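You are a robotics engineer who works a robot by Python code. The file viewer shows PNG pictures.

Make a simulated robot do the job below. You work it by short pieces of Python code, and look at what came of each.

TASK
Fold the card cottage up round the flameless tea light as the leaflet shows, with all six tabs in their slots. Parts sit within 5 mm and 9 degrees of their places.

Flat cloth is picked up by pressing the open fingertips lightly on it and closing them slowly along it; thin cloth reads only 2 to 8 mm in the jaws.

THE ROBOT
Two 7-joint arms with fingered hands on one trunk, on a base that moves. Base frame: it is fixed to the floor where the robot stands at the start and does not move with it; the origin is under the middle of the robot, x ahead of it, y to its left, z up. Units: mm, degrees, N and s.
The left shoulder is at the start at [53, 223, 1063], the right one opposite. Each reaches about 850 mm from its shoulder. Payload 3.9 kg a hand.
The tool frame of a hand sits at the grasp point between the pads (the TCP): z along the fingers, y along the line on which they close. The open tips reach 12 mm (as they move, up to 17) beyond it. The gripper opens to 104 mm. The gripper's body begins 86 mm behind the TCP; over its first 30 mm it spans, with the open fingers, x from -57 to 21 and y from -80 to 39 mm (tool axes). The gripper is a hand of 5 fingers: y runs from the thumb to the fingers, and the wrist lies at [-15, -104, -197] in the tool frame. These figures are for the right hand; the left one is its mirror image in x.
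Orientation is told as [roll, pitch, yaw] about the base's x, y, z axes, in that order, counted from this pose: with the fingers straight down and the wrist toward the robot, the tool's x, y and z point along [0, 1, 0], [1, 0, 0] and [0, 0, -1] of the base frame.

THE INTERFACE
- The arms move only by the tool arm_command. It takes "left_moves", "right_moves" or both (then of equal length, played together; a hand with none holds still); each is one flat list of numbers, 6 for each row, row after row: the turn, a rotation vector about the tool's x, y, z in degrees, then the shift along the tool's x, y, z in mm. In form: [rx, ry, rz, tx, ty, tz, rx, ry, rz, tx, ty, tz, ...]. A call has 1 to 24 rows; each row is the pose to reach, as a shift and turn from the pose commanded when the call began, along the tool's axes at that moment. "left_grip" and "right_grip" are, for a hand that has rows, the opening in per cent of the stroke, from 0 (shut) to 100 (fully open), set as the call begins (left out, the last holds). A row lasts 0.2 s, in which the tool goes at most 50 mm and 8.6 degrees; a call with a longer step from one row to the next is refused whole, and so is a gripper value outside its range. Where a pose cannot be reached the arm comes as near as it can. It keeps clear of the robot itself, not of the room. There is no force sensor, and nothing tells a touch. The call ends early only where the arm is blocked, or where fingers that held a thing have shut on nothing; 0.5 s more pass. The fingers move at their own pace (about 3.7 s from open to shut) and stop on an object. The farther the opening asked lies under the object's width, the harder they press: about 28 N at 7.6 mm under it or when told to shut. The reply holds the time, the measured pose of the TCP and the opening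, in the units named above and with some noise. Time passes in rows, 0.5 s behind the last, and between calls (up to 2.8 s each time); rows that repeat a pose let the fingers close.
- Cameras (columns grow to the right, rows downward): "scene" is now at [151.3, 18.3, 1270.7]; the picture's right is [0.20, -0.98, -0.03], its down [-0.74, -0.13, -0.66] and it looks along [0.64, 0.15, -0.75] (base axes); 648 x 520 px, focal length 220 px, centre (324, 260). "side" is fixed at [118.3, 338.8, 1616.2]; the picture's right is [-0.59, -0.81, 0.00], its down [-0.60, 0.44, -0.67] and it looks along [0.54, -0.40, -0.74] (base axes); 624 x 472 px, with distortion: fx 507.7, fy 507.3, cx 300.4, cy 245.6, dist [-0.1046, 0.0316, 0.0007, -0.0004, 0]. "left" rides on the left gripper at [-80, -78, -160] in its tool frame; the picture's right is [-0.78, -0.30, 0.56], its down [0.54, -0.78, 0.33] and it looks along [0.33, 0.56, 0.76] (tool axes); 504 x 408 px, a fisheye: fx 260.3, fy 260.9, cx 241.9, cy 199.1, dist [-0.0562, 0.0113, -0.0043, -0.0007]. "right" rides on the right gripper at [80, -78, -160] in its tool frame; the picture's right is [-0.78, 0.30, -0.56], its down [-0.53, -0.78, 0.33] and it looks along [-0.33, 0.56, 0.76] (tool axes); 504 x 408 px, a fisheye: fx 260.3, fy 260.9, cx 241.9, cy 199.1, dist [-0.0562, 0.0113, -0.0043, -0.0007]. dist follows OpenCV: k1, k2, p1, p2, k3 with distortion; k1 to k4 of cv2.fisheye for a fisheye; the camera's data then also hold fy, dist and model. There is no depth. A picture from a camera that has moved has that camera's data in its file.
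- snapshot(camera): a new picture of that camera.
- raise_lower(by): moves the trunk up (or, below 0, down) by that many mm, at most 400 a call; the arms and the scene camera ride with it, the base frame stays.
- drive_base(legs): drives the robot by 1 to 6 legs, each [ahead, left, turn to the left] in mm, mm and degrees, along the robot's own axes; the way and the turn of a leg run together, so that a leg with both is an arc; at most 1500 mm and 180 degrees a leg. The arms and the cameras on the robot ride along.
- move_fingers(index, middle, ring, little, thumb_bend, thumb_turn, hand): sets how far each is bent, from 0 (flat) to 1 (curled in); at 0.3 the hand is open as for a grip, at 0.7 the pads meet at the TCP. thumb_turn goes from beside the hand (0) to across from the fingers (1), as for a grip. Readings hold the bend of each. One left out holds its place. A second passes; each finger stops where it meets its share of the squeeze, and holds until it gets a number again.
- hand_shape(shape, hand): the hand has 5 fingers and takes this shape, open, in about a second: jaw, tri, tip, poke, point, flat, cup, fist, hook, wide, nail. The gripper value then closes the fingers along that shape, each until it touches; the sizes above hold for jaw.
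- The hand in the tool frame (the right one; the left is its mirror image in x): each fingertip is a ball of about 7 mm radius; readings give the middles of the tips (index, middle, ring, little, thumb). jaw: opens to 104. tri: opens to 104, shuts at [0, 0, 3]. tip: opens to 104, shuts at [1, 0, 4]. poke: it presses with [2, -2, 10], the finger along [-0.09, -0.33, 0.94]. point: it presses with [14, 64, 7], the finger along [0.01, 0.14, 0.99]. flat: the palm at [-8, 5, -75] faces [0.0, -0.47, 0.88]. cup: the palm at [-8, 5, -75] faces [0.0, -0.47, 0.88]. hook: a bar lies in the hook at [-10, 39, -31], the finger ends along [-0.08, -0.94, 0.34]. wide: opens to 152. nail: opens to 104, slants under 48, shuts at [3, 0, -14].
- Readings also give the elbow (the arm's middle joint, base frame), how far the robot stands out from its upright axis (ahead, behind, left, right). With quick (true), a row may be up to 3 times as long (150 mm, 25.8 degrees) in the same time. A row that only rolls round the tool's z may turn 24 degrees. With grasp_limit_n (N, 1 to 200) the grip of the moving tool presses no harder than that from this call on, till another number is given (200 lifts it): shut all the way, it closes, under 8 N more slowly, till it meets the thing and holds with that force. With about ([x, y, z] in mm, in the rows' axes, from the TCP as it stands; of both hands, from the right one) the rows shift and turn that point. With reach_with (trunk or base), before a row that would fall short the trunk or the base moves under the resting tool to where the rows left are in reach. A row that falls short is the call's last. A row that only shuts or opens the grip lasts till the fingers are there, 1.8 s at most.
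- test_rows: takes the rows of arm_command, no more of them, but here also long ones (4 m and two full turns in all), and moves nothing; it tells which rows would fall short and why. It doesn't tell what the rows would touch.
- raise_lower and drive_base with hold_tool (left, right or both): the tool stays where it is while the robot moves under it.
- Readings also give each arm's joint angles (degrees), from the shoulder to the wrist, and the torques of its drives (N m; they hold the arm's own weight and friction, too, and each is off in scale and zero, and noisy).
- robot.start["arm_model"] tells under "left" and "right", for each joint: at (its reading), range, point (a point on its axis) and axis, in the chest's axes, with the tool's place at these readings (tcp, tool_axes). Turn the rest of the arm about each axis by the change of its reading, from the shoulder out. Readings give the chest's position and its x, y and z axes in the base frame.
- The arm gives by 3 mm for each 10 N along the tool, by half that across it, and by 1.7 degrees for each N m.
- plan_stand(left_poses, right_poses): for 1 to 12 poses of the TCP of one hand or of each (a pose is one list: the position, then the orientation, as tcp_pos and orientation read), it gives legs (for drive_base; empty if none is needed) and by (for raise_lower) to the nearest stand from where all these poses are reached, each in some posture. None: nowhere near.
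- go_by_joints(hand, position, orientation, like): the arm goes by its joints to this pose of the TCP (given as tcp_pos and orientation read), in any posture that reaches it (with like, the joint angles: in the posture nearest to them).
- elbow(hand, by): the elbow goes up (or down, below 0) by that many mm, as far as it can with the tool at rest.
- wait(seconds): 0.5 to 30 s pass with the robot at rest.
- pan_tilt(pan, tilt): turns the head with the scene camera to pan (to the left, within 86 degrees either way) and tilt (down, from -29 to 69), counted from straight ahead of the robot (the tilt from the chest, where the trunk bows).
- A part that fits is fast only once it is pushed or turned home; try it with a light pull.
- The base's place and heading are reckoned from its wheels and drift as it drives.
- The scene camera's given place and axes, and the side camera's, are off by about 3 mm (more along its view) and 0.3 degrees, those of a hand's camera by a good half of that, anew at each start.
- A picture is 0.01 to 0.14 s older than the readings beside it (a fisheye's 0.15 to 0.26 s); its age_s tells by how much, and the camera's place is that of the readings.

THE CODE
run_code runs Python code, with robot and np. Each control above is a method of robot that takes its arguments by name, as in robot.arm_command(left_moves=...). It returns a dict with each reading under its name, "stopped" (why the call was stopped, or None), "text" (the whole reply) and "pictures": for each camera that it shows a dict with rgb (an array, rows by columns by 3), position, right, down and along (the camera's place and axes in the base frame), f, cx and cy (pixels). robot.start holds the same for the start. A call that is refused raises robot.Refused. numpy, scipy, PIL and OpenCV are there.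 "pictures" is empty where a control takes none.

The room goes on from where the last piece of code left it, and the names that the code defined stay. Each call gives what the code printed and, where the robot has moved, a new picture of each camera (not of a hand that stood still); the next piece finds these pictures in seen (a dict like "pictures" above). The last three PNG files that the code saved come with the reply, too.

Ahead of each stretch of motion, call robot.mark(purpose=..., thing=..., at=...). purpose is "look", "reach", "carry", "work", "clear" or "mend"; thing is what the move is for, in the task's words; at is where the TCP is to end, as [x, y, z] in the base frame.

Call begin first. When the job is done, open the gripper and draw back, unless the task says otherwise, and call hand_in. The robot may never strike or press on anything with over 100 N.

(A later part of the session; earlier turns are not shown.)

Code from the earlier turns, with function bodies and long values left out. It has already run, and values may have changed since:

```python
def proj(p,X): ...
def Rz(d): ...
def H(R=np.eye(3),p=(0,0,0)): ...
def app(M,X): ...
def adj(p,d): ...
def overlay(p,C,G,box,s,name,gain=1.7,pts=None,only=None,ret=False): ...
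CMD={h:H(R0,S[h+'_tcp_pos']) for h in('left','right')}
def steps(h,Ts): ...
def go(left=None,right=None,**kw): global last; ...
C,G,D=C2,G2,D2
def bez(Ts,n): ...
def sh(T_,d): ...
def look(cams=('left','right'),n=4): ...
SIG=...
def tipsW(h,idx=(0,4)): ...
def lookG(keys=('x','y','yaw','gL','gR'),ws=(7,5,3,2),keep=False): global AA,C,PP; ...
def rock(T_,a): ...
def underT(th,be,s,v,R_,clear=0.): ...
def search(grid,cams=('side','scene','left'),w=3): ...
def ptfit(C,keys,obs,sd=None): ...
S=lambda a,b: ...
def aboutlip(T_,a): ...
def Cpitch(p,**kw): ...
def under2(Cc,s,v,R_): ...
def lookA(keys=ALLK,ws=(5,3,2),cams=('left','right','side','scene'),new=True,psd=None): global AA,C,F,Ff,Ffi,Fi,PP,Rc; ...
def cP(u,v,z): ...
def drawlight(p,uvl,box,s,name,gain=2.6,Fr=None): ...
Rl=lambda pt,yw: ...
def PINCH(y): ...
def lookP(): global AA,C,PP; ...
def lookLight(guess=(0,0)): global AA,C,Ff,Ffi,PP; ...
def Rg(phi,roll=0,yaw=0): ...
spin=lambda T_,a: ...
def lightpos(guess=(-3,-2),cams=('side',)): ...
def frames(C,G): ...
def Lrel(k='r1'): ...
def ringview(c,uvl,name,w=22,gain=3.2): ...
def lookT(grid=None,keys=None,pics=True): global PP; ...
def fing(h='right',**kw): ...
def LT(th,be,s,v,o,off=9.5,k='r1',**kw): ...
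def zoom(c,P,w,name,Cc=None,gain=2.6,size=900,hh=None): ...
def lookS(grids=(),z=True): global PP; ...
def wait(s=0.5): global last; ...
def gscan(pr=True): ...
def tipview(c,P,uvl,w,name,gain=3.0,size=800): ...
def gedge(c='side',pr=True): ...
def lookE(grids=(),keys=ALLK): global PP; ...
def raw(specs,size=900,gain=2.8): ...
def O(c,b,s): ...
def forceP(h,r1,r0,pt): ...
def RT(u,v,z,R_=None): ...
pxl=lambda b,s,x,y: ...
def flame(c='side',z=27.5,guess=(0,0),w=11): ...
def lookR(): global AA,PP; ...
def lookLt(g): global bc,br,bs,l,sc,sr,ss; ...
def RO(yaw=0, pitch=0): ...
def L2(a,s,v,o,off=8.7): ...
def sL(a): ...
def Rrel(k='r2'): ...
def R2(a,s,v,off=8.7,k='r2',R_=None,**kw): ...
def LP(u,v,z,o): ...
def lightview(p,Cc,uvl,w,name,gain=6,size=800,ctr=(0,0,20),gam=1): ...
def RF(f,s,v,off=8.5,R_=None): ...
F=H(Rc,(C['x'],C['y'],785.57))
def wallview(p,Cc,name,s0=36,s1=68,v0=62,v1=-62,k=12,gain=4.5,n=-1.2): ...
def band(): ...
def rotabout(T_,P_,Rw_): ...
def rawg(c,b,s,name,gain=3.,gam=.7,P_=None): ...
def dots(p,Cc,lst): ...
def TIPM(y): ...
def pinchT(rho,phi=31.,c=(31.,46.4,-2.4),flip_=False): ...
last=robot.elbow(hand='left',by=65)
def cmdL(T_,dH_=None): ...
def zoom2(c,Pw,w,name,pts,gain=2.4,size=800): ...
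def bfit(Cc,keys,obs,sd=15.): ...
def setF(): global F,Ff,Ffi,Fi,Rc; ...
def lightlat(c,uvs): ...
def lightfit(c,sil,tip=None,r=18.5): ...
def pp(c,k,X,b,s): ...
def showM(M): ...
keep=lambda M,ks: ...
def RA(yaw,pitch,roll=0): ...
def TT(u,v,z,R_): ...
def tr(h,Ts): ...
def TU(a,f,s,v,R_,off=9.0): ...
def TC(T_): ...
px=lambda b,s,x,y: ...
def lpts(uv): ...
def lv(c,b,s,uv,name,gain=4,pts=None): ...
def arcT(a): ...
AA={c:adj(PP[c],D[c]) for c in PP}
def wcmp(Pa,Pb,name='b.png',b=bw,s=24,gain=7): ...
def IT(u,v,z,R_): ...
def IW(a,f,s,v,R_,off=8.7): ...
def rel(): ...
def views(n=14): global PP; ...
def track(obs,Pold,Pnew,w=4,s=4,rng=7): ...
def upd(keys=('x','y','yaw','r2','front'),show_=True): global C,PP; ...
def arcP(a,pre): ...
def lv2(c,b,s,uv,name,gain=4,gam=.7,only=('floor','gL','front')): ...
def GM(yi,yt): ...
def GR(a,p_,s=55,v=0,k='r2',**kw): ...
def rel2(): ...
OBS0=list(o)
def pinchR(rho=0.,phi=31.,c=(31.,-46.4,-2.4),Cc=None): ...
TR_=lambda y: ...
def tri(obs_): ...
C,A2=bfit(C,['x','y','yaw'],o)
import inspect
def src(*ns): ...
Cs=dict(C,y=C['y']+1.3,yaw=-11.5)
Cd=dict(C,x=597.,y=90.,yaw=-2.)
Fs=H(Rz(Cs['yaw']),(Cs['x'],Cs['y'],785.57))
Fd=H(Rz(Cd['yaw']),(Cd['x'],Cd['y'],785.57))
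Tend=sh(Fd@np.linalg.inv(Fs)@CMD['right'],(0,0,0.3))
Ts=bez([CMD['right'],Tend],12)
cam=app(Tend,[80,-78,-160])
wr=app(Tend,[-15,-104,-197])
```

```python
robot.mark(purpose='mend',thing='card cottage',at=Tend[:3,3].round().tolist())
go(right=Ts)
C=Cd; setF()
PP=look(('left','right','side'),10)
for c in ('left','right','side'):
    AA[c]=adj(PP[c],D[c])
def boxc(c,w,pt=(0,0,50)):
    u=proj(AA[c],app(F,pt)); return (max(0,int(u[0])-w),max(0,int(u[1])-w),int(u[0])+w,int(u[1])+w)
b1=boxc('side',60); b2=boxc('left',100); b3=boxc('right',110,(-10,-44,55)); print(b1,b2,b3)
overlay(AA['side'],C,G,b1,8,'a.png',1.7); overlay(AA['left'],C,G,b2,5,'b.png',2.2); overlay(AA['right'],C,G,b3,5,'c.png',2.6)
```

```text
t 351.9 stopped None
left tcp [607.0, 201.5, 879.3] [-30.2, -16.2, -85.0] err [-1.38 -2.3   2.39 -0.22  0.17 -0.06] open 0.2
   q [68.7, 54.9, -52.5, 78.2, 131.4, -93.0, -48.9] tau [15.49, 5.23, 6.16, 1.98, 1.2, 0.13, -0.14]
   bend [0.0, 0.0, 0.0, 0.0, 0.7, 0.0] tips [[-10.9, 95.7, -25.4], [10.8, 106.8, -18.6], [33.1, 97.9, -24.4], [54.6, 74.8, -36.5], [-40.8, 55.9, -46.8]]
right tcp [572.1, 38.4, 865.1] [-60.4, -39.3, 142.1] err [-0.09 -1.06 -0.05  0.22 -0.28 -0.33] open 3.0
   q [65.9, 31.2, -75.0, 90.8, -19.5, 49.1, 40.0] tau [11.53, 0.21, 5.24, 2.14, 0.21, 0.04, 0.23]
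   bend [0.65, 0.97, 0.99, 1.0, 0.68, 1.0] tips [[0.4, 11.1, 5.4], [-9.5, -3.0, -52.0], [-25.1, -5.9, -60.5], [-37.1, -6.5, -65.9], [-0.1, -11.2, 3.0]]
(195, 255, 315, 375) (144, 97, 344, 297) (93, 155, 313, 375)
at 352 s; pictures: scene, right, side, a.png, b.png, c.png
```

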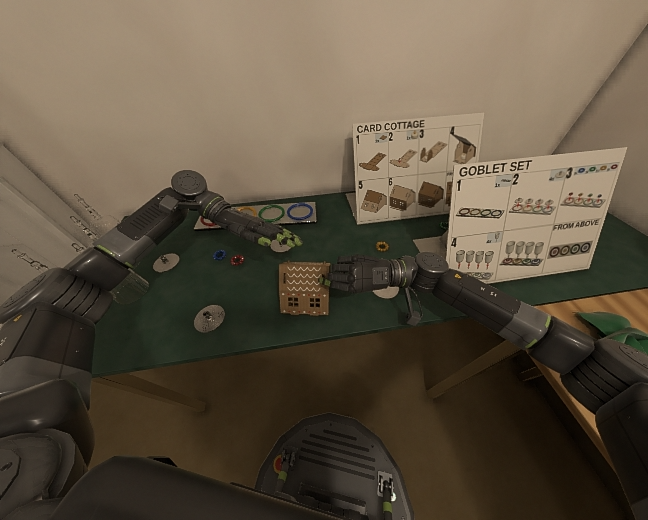

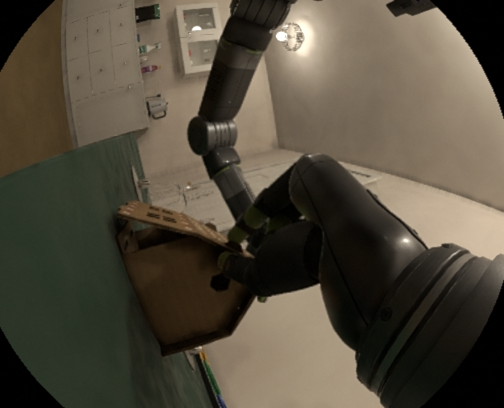

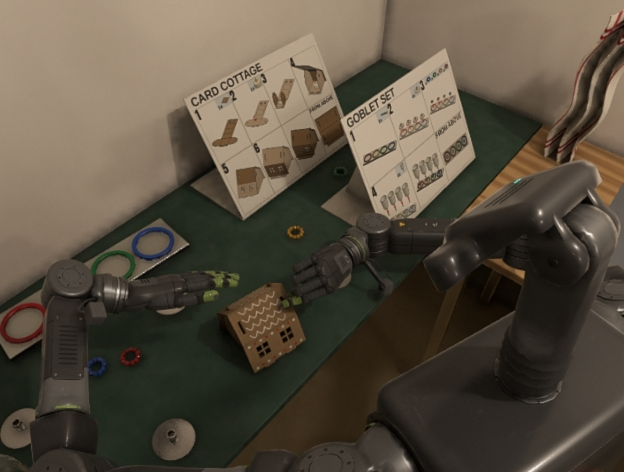

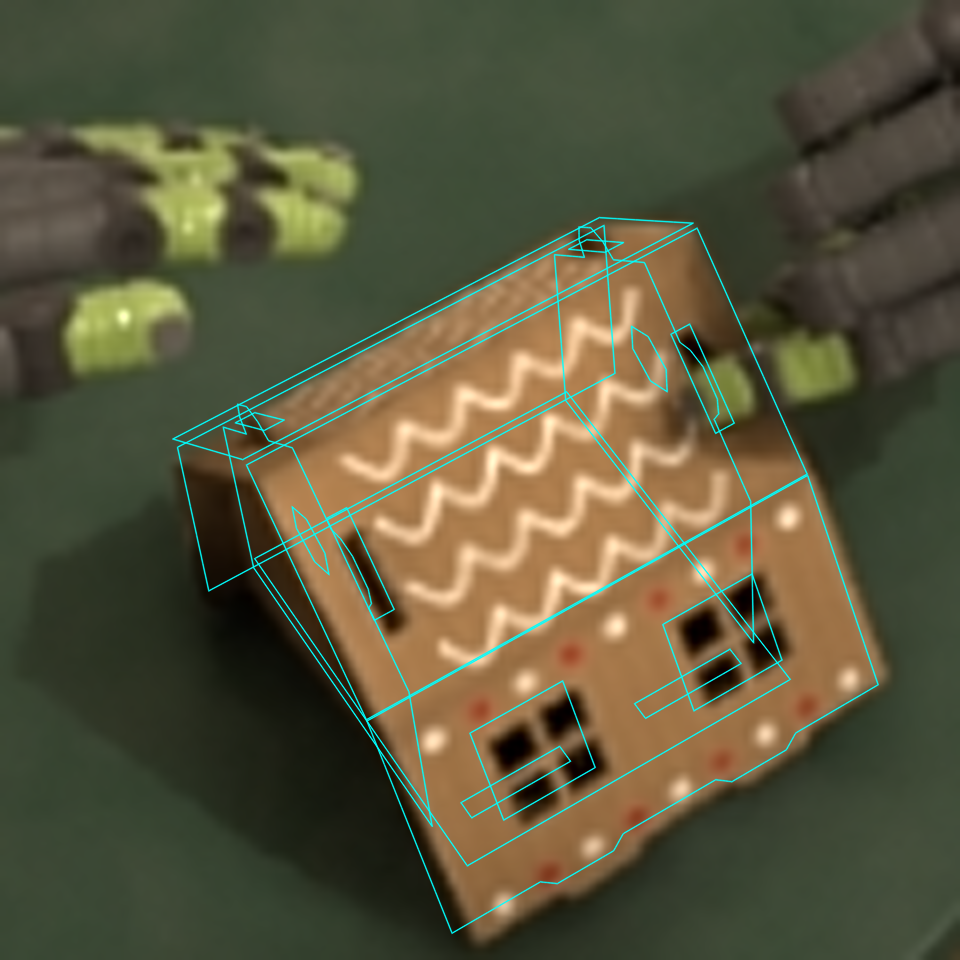

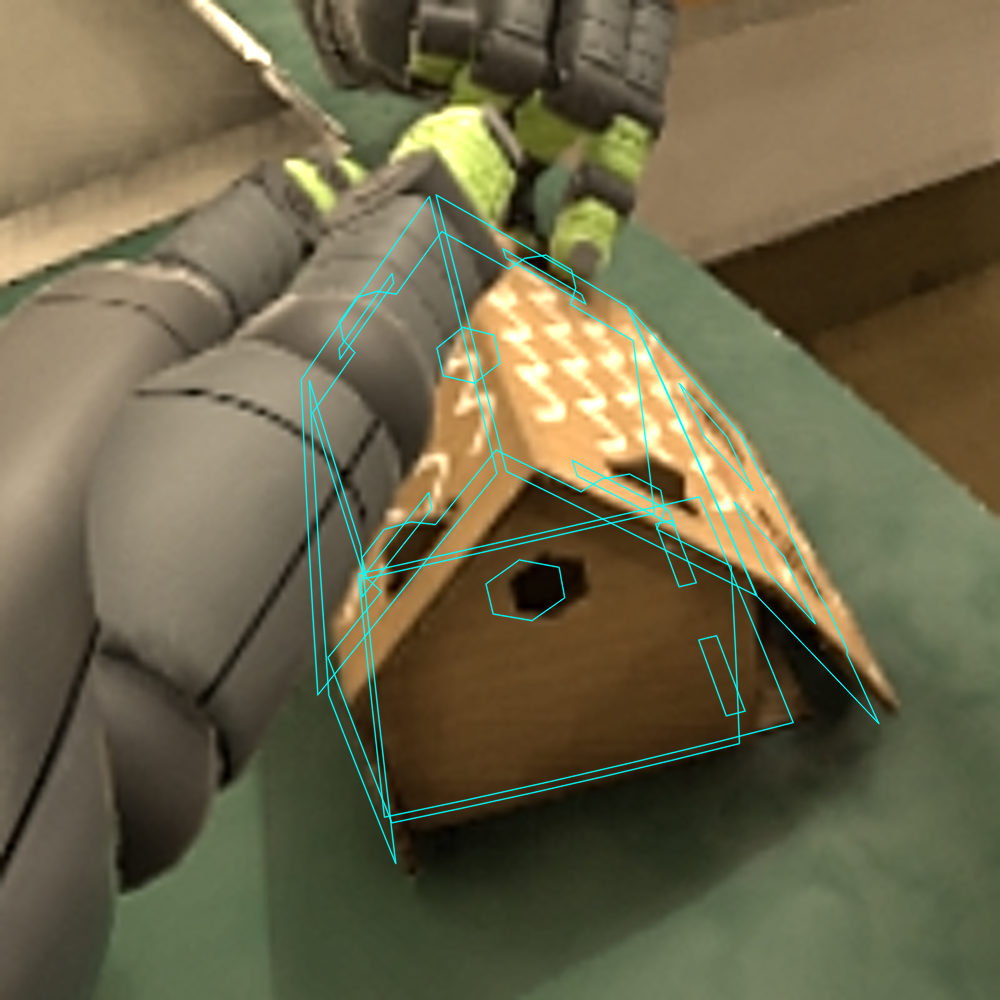

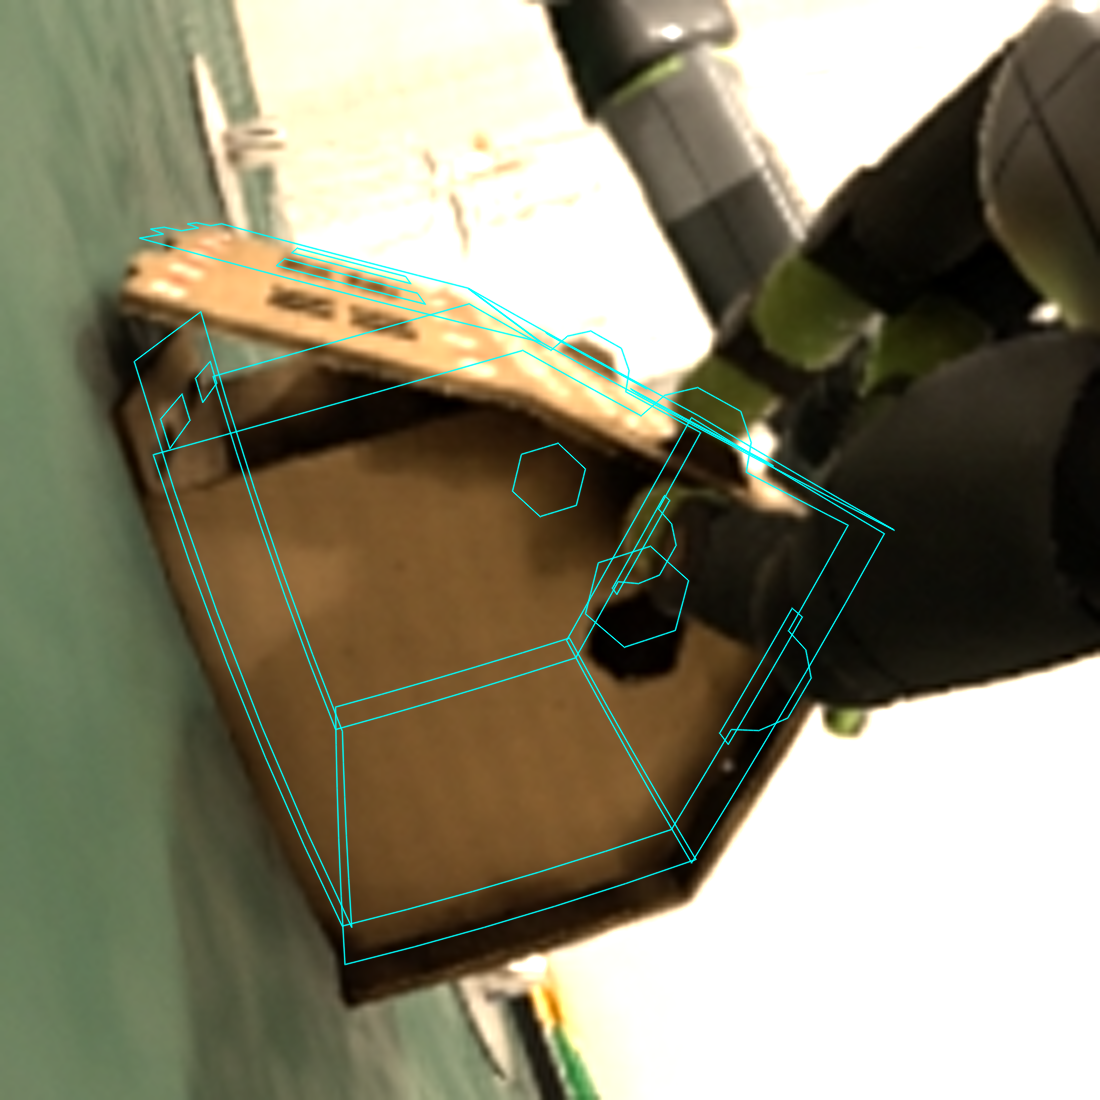

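```python
print([(o[0],o[1],o[2].round(1).tolist()) for o in OBS0])
os_=O('side',b1,8); ol=O('left',b2,5); or_=O('right',b3,5)
obs=[os_('front',[6.7,v,-1.2],*p) for v,p in zip((48.3,24.2,0,-24.2,-48.3),[(434,741),(525,683),(615,627),(702,572),(788,518)])]
obs+=[os_('front',[52.8,v,-1.2],*p) for v,p in zip((48.3,24.2,0,-24.2,-48.3),[(503,907),(592,847),(680,789),(766,734),(849,679)])]
obs+=[ol('gL',[65.3,0,-1.2],547,586),ol('r1',[62.3,57.5,-0.],535,472),ol('front',[58.6,57.5,0],897,713),or_('gR',[65.3,0,-1.2],634,634),or_('front',[58.6,-57.5,0],122,298)]
C,A2=bfit(C,['x','y','yaw','r2','front'],obs); setF(); AA.update(A2); rel2()
print(D,SIG)
overlay(AA['left'],C,G,b2,5,'b.png',2.2); overlay(AA['right'],C,G,b3,5,'c.png',2.6,pts=tipsW('right'))
```

```text
[('side', 'front', [6.7, 48.3, -1.2]), ('side', 'front', [6.7, 24.2, -1.2]), ('side', 'front', [6.7, 0.0, -1.2]), ('side', 'front', [6.7, -24.2, -1.2]), ('side', 'front', [6.7, -48.3, -1.2]), ('side', 'front', [52.8, 24.2, -1.2]), ('side', 'front', [52.8, -24.2, -1.2]), ('side', 'r2', [0.0, -57.5, -1.2]), ('side', 'r2', [0.0, 57.5, -1.2]), ('side', 'r1', [0.0, 57.5, -1.2]), ('side', 'back', [0.0, 57.5, 0.0]), ('left', 'floor', [-56.5, 44.2, 1.2]), ('left', 'back', [0.0, 57.5, 0.0]), ('left', 'gL', [65.3, 0.0, -1.2]), ('left', 'front', [58.6, 57.5, 0.0]), ('left', 'r2', [0.0, -57.5, -1.2]), ('right', 'front', [52.8, 48.3, -1.2]), ('right', 'front', [52.8, 24.2, -1.2]), ('right', 'front', [52.8, 0.0, -1.2]), ('right', 'front', [52.8, -24.2, -1.2]), ('right', 'front', [52.8, -48.3, -1.2]), ('right', 'front', [6.7, 48.3, -1.2]), ('right', 'front', [6.7, 24.2, -1.2]), ('right', 'front', [6.7, 0.0, -1.2]), ('right', 'front', [6.7, -24.2, -1.2]), ('right', 'front', [6.7, -48.3, -1.2]), ('right', 'back', [0.0, -57.5, 0.0]), ('right',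 'r2', [0.0, -57.5, -1.2])]
{'x': 593.8, 'y': 91.0, 'yaw': 1.2, 'r2': 91.3, 'front': 13.8} [-0.2 -0.1 -0.1 -0.1 -0.2 -0.1 -0.  -0.2 -0.1 -0.2  0.2 -0.3  0.1 -0.   0.   0.1 -0.1 -0.   0.   0.   0.8  0.5 -0.1 -0.3 -0.7 -0.2 -0.2 -0.1  0.2 -0.2]
R idx/thumb in r2 [[34.0, -42.1, -11.6], [34.3, -55.0, 6.7]] by cmd [[33.4, -41.0, -10.7], [33.7, -53.9, 7.6]]
L card [[22.0, 26.4, 150.2], [38.3, 12.0, 137.2], [3.8, 72.9, 171.1]]
L tips in r1 [[79.5, 26.4, -47.9], [58.8, 12.0, -50.3], [37.5, 20.3, -59.7], [107.2, 72.9, -49.8]]
{'side': array([ 0.94,  2.08,  4.44, -0.15,  0.04, -0.03]), 'scene': array([ 0.54, -0.55, -3.76,  0.01, -0.05,  0.1 ]), 'left': array([-2.  ,  0.  ,  0.8 ,  0.  , -0.15,  0.03]), 'right': array([ 4.96,  1.55, -1.14,  0.07, -0.02, -0.03])} {'left': [1.5, 1.5, 1.5, 0.15, 0.15, 0.15], 'right': [1.5, 1.5, 1.5, 0.15, 0.15, 0.15], 'side': [0.15, 0.15, 0.15, 0.005, 0.005, 0.005], 'scene': [1.5, 1.5, 1.5, 0.15, 0.15, 0.15]}
at 352 s; pictures: b.png, c.png
```

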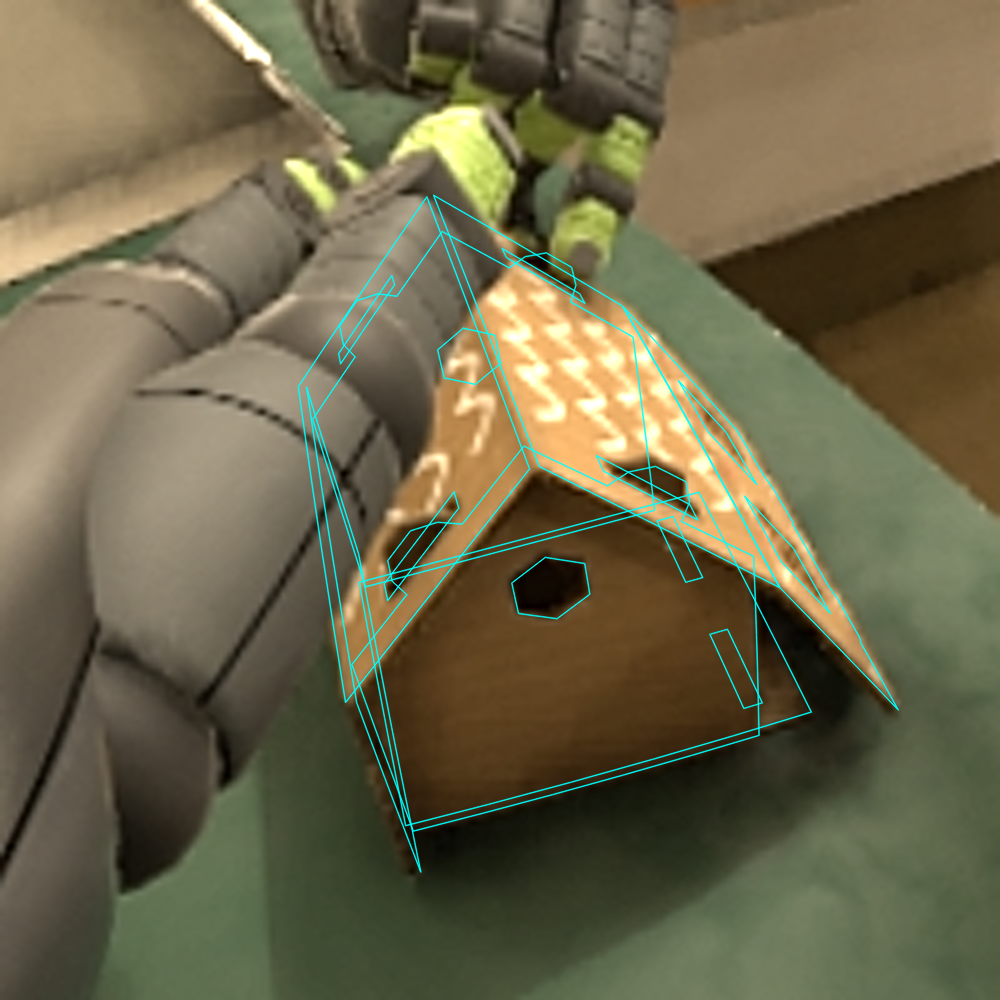

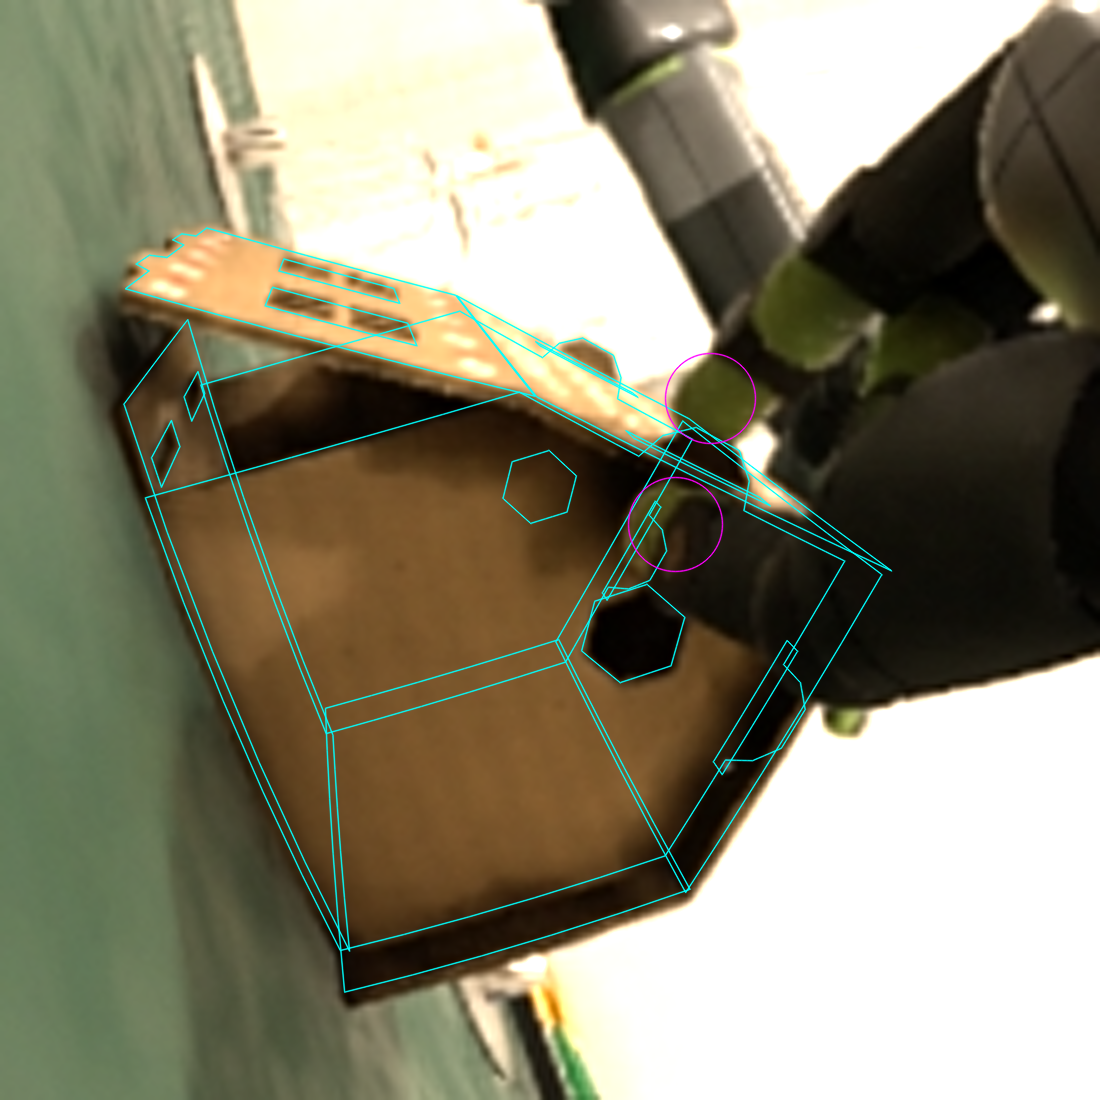

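```python
robot.mark(purpose='mend',thing='roof of the card cottage',at=CMD['right'][:3,3].round().tolist())
PPa=PP
go(right=[CMD['right']]*2,right_grip=0,grasp_limit_n=16)
PP=look(('left','right','side'),10)
rawg('side',b1,8,'a.png',gain=1.7,gam=.8); rawg('left',b2,5,'b.png',gain=2.2,gam=.7); rawg('right',b3,5,'c.png',gain=2.6,gam=.7); rel2()
```

```text
t 352.8 stopped None
left tcp [607.1, 201.5, 879.4] [-30.2, -16.2, -85.1] err [-1.28 -2.3   2.49 -0.22  0.17 -0.16] open 0.2
   q [68.7, 54.9, -52.4, 78.3, 131.4, -93.0, -48.9] tau [15.49, 5.61, 6.1, 2.25, 1.2, 0.17, -0.11]
   bend [0.0, 0.0, 0.0, 0.0, 0.7, 0.0] tips [[-10.9, 95.7, -25.4], [10.8, 106.8, -18.6], [33.1, 97.9, -24.4], [54.6, 74.8, -36.5], [-40.8, 55.9, -46.8]]
right tcp [572.5, 38.3, 864.6] [-60.2, -39.2, 142.0] err [ 0.31 -1.16 -0.55  0.04 -0.27 -0.3 ] open 3.1
   q [65.9, 31.3, -75.1, 90.9, -19.5, 49.0, 40.0] tau [12.02, 0.2, 5.87, 2.61, 0.48, 0.3, 0.16]
   bend [0.67, 1.0, 1.0, 1.0, 0.69, 1.0] tips [[1.5, 10.6, 3.8], [-8.3, -3.3, -57.2], [-25.6, -4.8, -64.3], [-37.1, -5.1, -70.1], [-0.2, -9.6, 3.2]]
R idx/thumb in r2 [[35.1, -43.8, -12.1], [34.1, -54.1, 5.4]] by cmd [[34.4, -42.7, -11.2], [33.5, -53.0, 6.3]]
L card [[22.0, 26.4, 150.2], [38.3, 12.0, 137.2], [3.8, 72.9, 171.1]]
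L tips in r1 [[79.5, 26.4, -47.9], [58.8, 12.0, -50.3], [37.5, 20.3, -59.7], [107.2, 72.9, -49.8]]
at 353 s; pictures: scene, side, a.png, b.png, c.png
```

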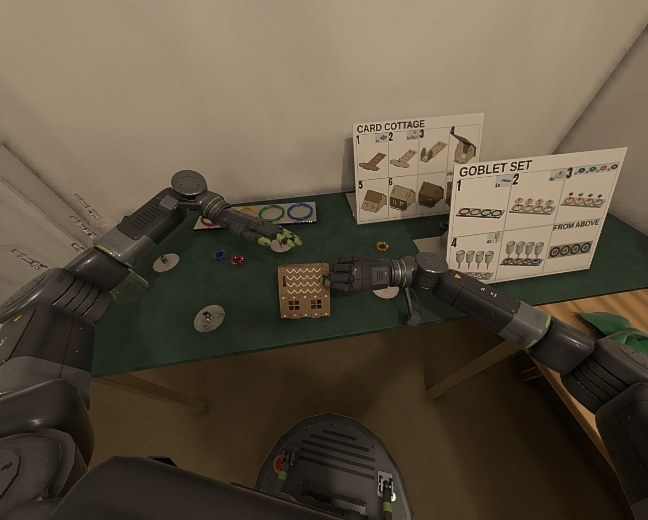

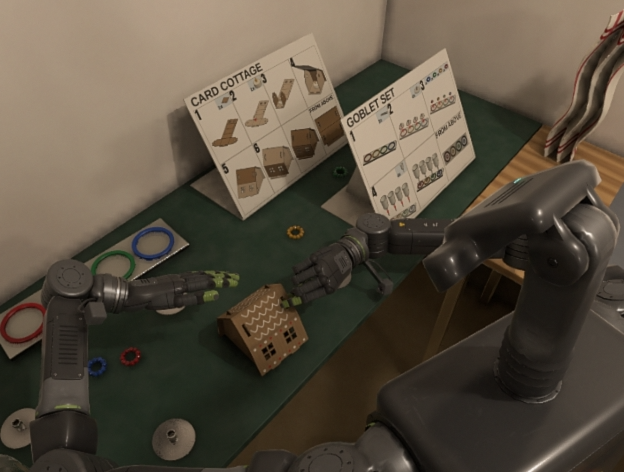

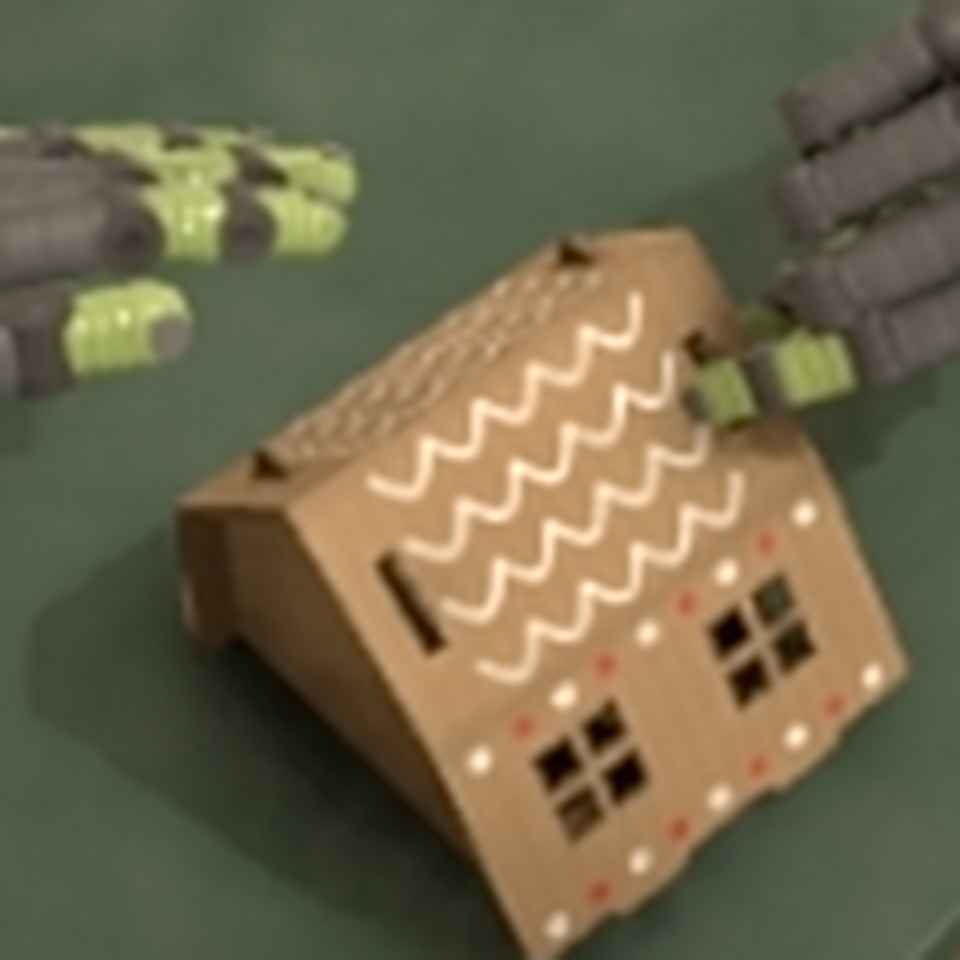

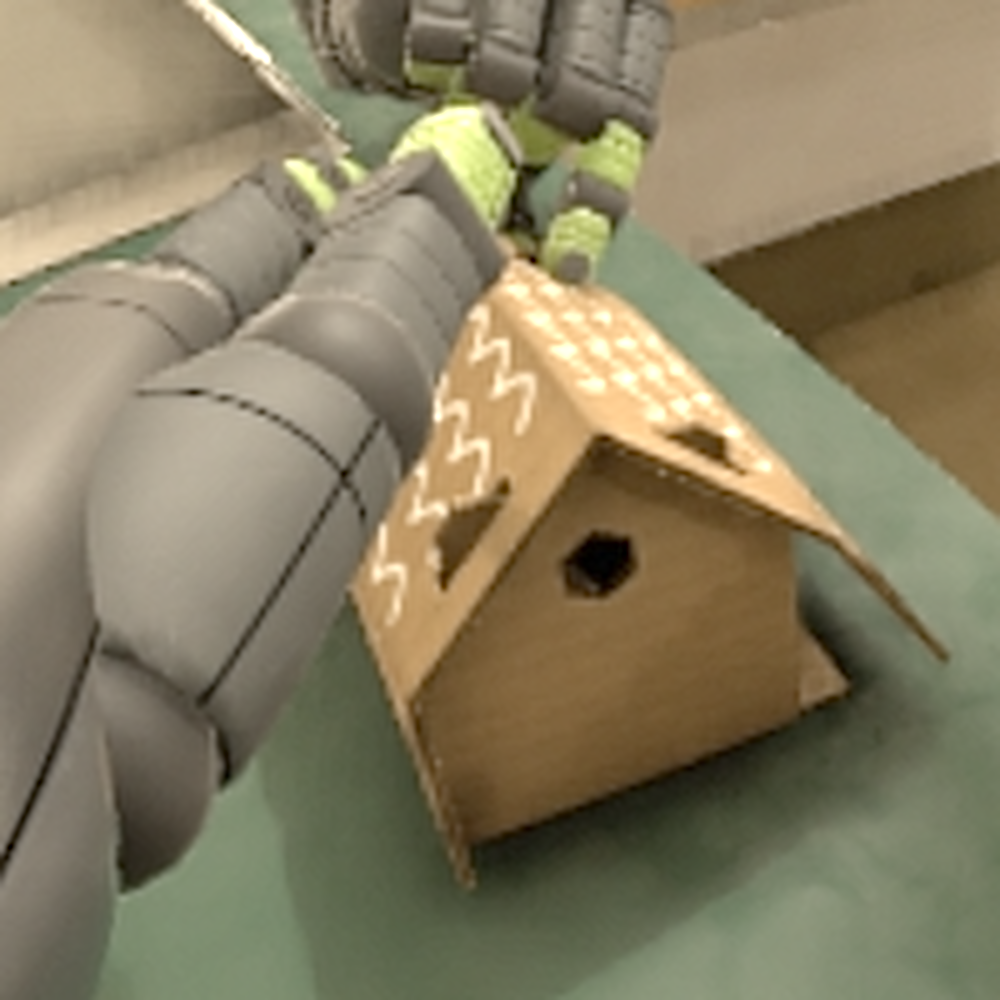

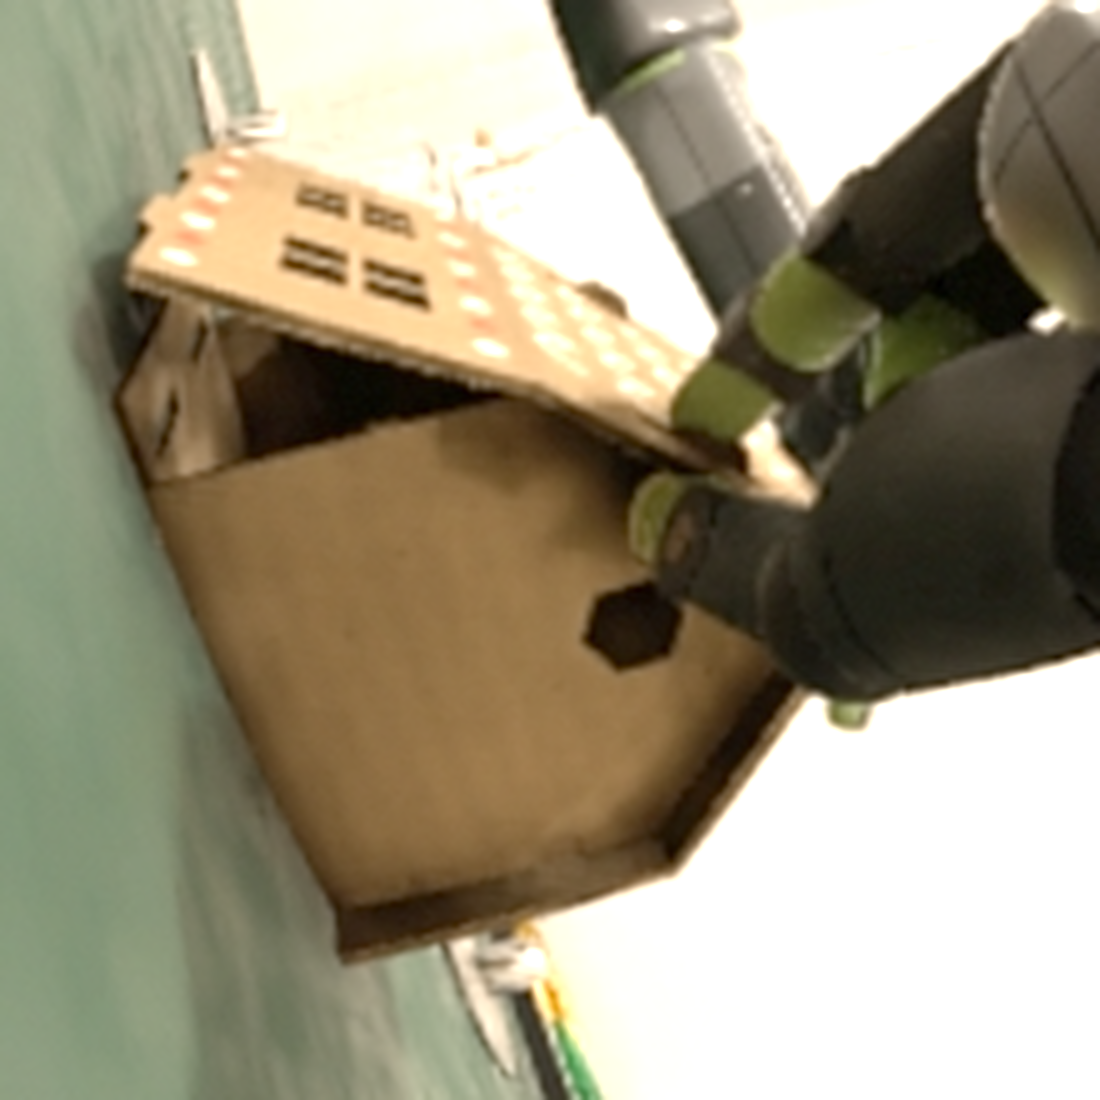

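```python
PP=look(('left','right','side'),12)
b1=(195,260,315,380)
rawg('side',b1,8,'a.png',gain=1.7,gam=.8); rawg('left',b2,5,'b.png',gain=2.2,gam=.7); rawg('right',b3,5,'c.png',gain=2.6,gam=.7)
r=robot.snapshot(camera='side'); print({k:v for k,v in r.items() if k in('time','right_bend','right_fingertips','right_opening')})
```

```text
{}
at 353 s; pictures: a.png, b.png, c.png
```

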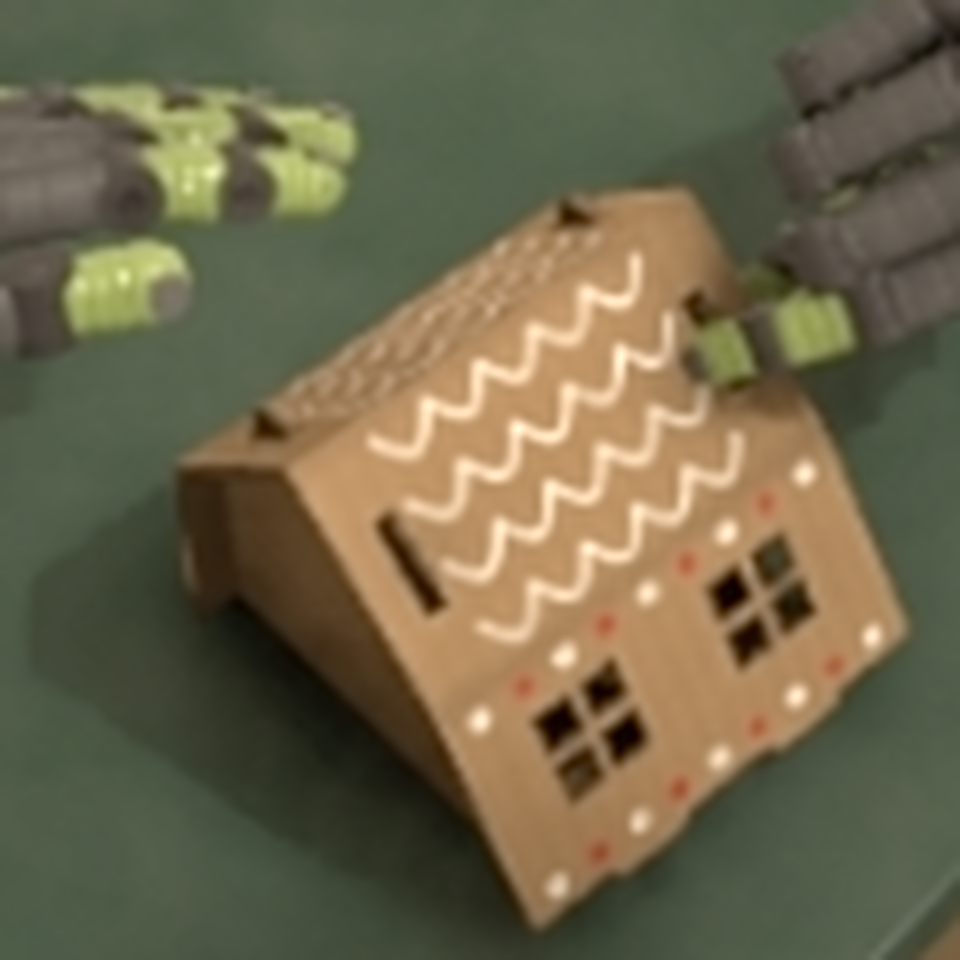

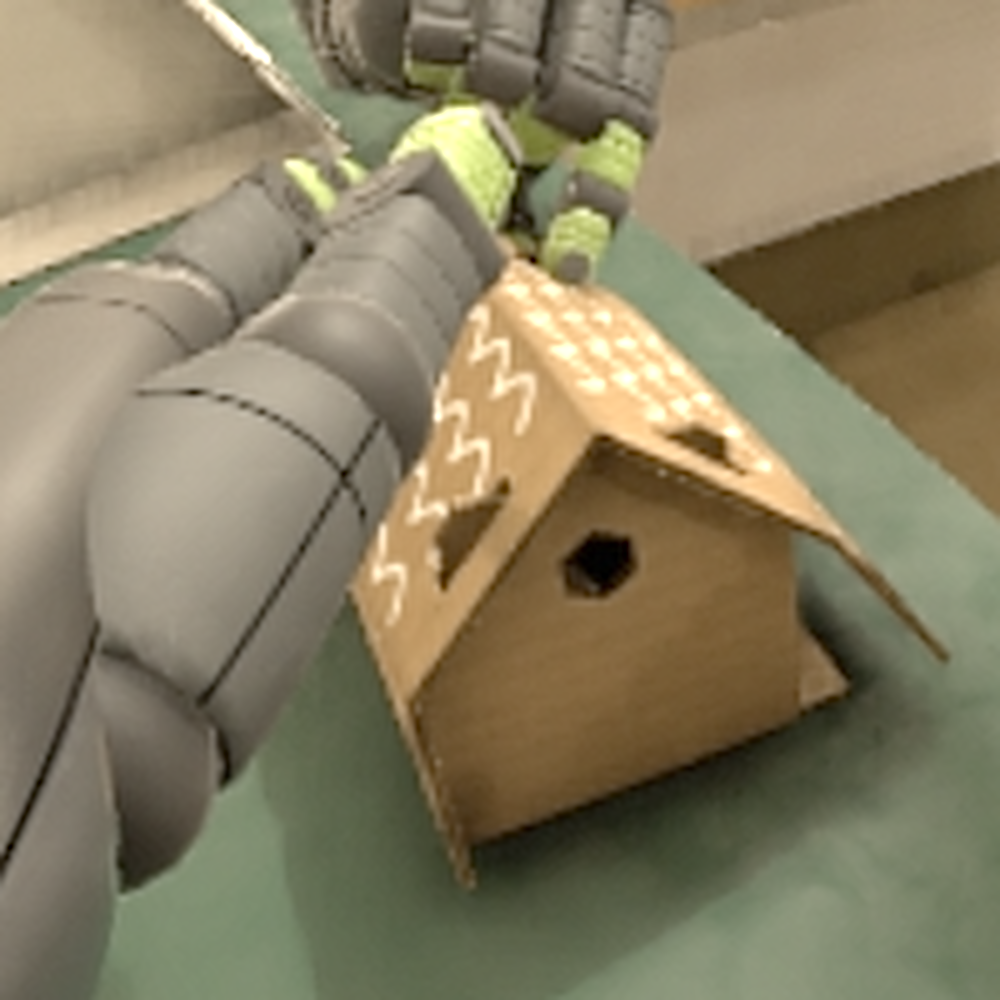

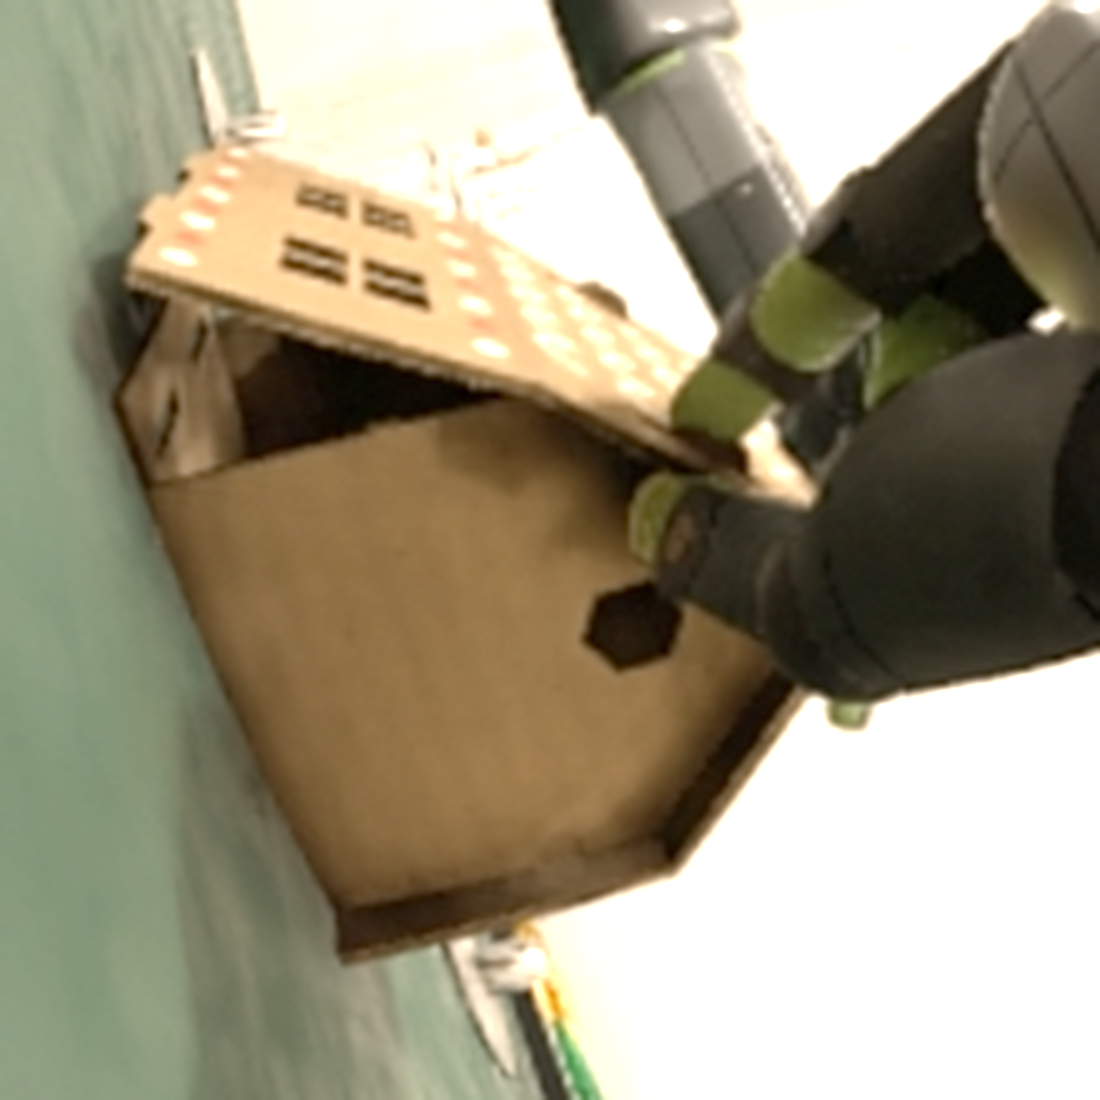

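```python
os_=O('side',b1,8); ol=O('left',b2,5); or_=O('right',b3,5)
VS=(48.3,24.2,0,-24.2,-48.3)
obs=[os_('front',[6.7,v,-1.2],*p) for v,p in zip(VS,[(479,720),(564,655),(647,593),(727,532),(805,473)])]
obs+=[os_('front',[52.8,v,-1.2],*p) for v,p in zip(VS,[(557,886),(640,820),(719,757),(796,696),(871,637)])]
obs+=[os_('r2',[0,57.5,-1.2],288,468),os_('r2',[0,-57.5,-1.2],692,190),os_('r1',[0,57.5,-1.2],178,463)]
obs+=[ol('gL',[65.3,0,-1.2],598,566),ol('r1',[62.3,57.5,-0.],594,437),ol('front',[58.6,57.5,0],946,658),ol('floor',[-56.5,44.2,1.2],850,688),ol('back',[0,57.5,0],468,888),ol('r2',[62.3,57.5,0],838,540)]
obs+=[or_('gR',[65.3,0,-1.2],632,626),or_('front',[58.6,-57.5,0],128,278),or_('front',[52.8,-48.3,-1.2],178,256),or_('front',[6.7,-48.3,-1.2],491,348),or_('floor',[-56.5,-44.2,0],118,400),or_('back',[0,-57.5,0],340,958)]
C,A2=bfit(C,['x','y','z','yaw','roll','pitch','r2','front'],obs); setF(); AA.update(A2); rel2()
Ff_=frames(C,G)['floor']; print(app(Ff_,np.array([[-56.5,-44,-1.2],[-56.5,44,-1.2],[46,-57,0],[46,57,0]]))[:,2]-784.4)
OBS0=obs; PP0=PP
```

```text
{'x': 588.4, 'y': 95.9, 'z': 786.2, 'yaw': 7.7, 'roll': 3.2, 'pitch': -0.2, 'r2': 87.8, 'front': 16.1} [ 0.2 -0.4  0.1 -0.1  0.  -0.1  0.1  0.   0.1  0.1 -0.1 -0.3 -0.3 -0.1 -0.2 -0.  -0.1 -0.  -0.  -0.1  0.3  0.2 -0.1  0.3 -0.4  0.1  0.6  0.5  0.2 -0.5  0.
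  0.7 -0.5  0.1  0.6 -0.3 -1.  -0.4 -0.8 -0.5  0.2 -1.1  0.6  0.9  0.5  0.4 -0.9  0.   0.2  0.2]
R idx/thumb in r2 [[34.8, -40.8, -8.8], [33.3, -53.2, 7.1]] by cmd [[33.5, -39.8, -10.1], [32.1, -52.1, 5.9]]
L card [[29.2, 16.7, 149.5], [43.7, 0.6, 136.5], [16.4, 65.0, 170.4]]
L tips in r1 [[72.2, 25.0, -51.6], [53.3, 8.2, -53.3], [31.2, 13.4, -63.0], [94.1, 74.4, -55.5]]
[-2.06  2.85 -1.19  5.16]
at 353 s; pictures: none, as the robot has not moved
```

```python
def upd2(keys=('x','y','z','yaw','roll','pitch','r2','front'),n=12,show=True):
    global C,PP
    PP=look(('left','right','side'),n)
    import io,contextlib
    o=track(OBS0,PP0,PP)
    for it in range(8):
        with contextlib.redirect_stdout(io.StringIO()): C2,A2=bfit(C,list(keys),o)
        Fr=frames(C2,G); e=np.array([np.linalg.norm(proj(A2[c],app(Fr[k],X))-uv) for c,k,X,uv in o])
        if e.max()<2.0: break
        o=[x for x,ee in zip(o,e) if ee<e.max()]
    C=C2; setF(); AA.update(A2); print(len(o),'pts, max',e.max().round(1),{k:round(float(C[k]),1) for k in keys})
    if show: rawg('side',b1,8,'a.png',gain=1.7,gam=.8); rawg('left',b2,5,'b.png',gain=2.2,gam=.7); rawg('right',b3,5,'c.png',gain=2.6,gam=.7)
go(right=[CMD['right']]*2,right_grip=0,grasp_limit_n=22)
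Cprev=dict(C); upd2(); rel2()
```

```text
t 353.4 stopped None
left tcp [607.1, 201.6, 879.4] [-30.2, -16.2, -85.0] err [-1.28 -2.2   2.49 -0.22  0.17 -0.06] open 0.2
   q [68.7, 54.9, -52.5, 78.3, 131.4, -93.0, -48.9] tau [15.38, 5.39, 6.0, 2.01, 1.19, 0.13, -0.14]
   bend [0.0, 0.0, 0.0, 0.0, 0.7, 0.0] tips [[-10.9, 95.7, -25.4], [10.8, 106.8, -18.6], [33.1, 97.9, -24.4], [54.6, 74.8, -36.5], [-40.8, 55.9, -46.8]]
right tcp [572.5, 38.2, 864.8] [-60.2, -39.2, 142.0] err [ 0.31 -1.26 -0.35  0.04 -0.27 -0.3 ] open 3.1
   q [65.9, 31.3, -75.1, 90.9, -19.5, 49.0, 40.0] tau [11.68, 0.64, 5.92, 2.25, 0.5, 0.37, 0.09]
   bend [0.66, 1.0, 1.0, 1.0, 0.69, 1.0] tips [[1.5, 10.6, 3.8], [-8.6, -2.3, -58.6], [-25.1, -3.6, -65.3], [-37.1, -5.1, -70.1], [0.0, -7.5, 1.8]]
25 pts, max 1.5 {'x': 587.9, 'y': 96.2, 'z': 786.3, 'yaw': 8.6, 'roll': 3.1, 'pitch': -0.7, 'r2': 87.2, 'front': 16.7}
R idx/thumb in r2 [[34.5, -40.7, -8.8], [33.3, -53.2, 4.5]] by cmd [[33.3, -39.8, -9.5], [32.1, -52.2, 3.8]]
L card [[29.6, 15.0, 149.2], [43.9, -1.3, 136.2], [17.7, 63.6, 170.2]]
L tips in r1 [[70.7, 23.0, -52.4], [52.0, 6.0, -53.8], [29.8, 10.8, -63.4], [92.0, 72.6, -57.2]]
at 353 s; pictures: scene, side, a.png, b.png, c.png
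```

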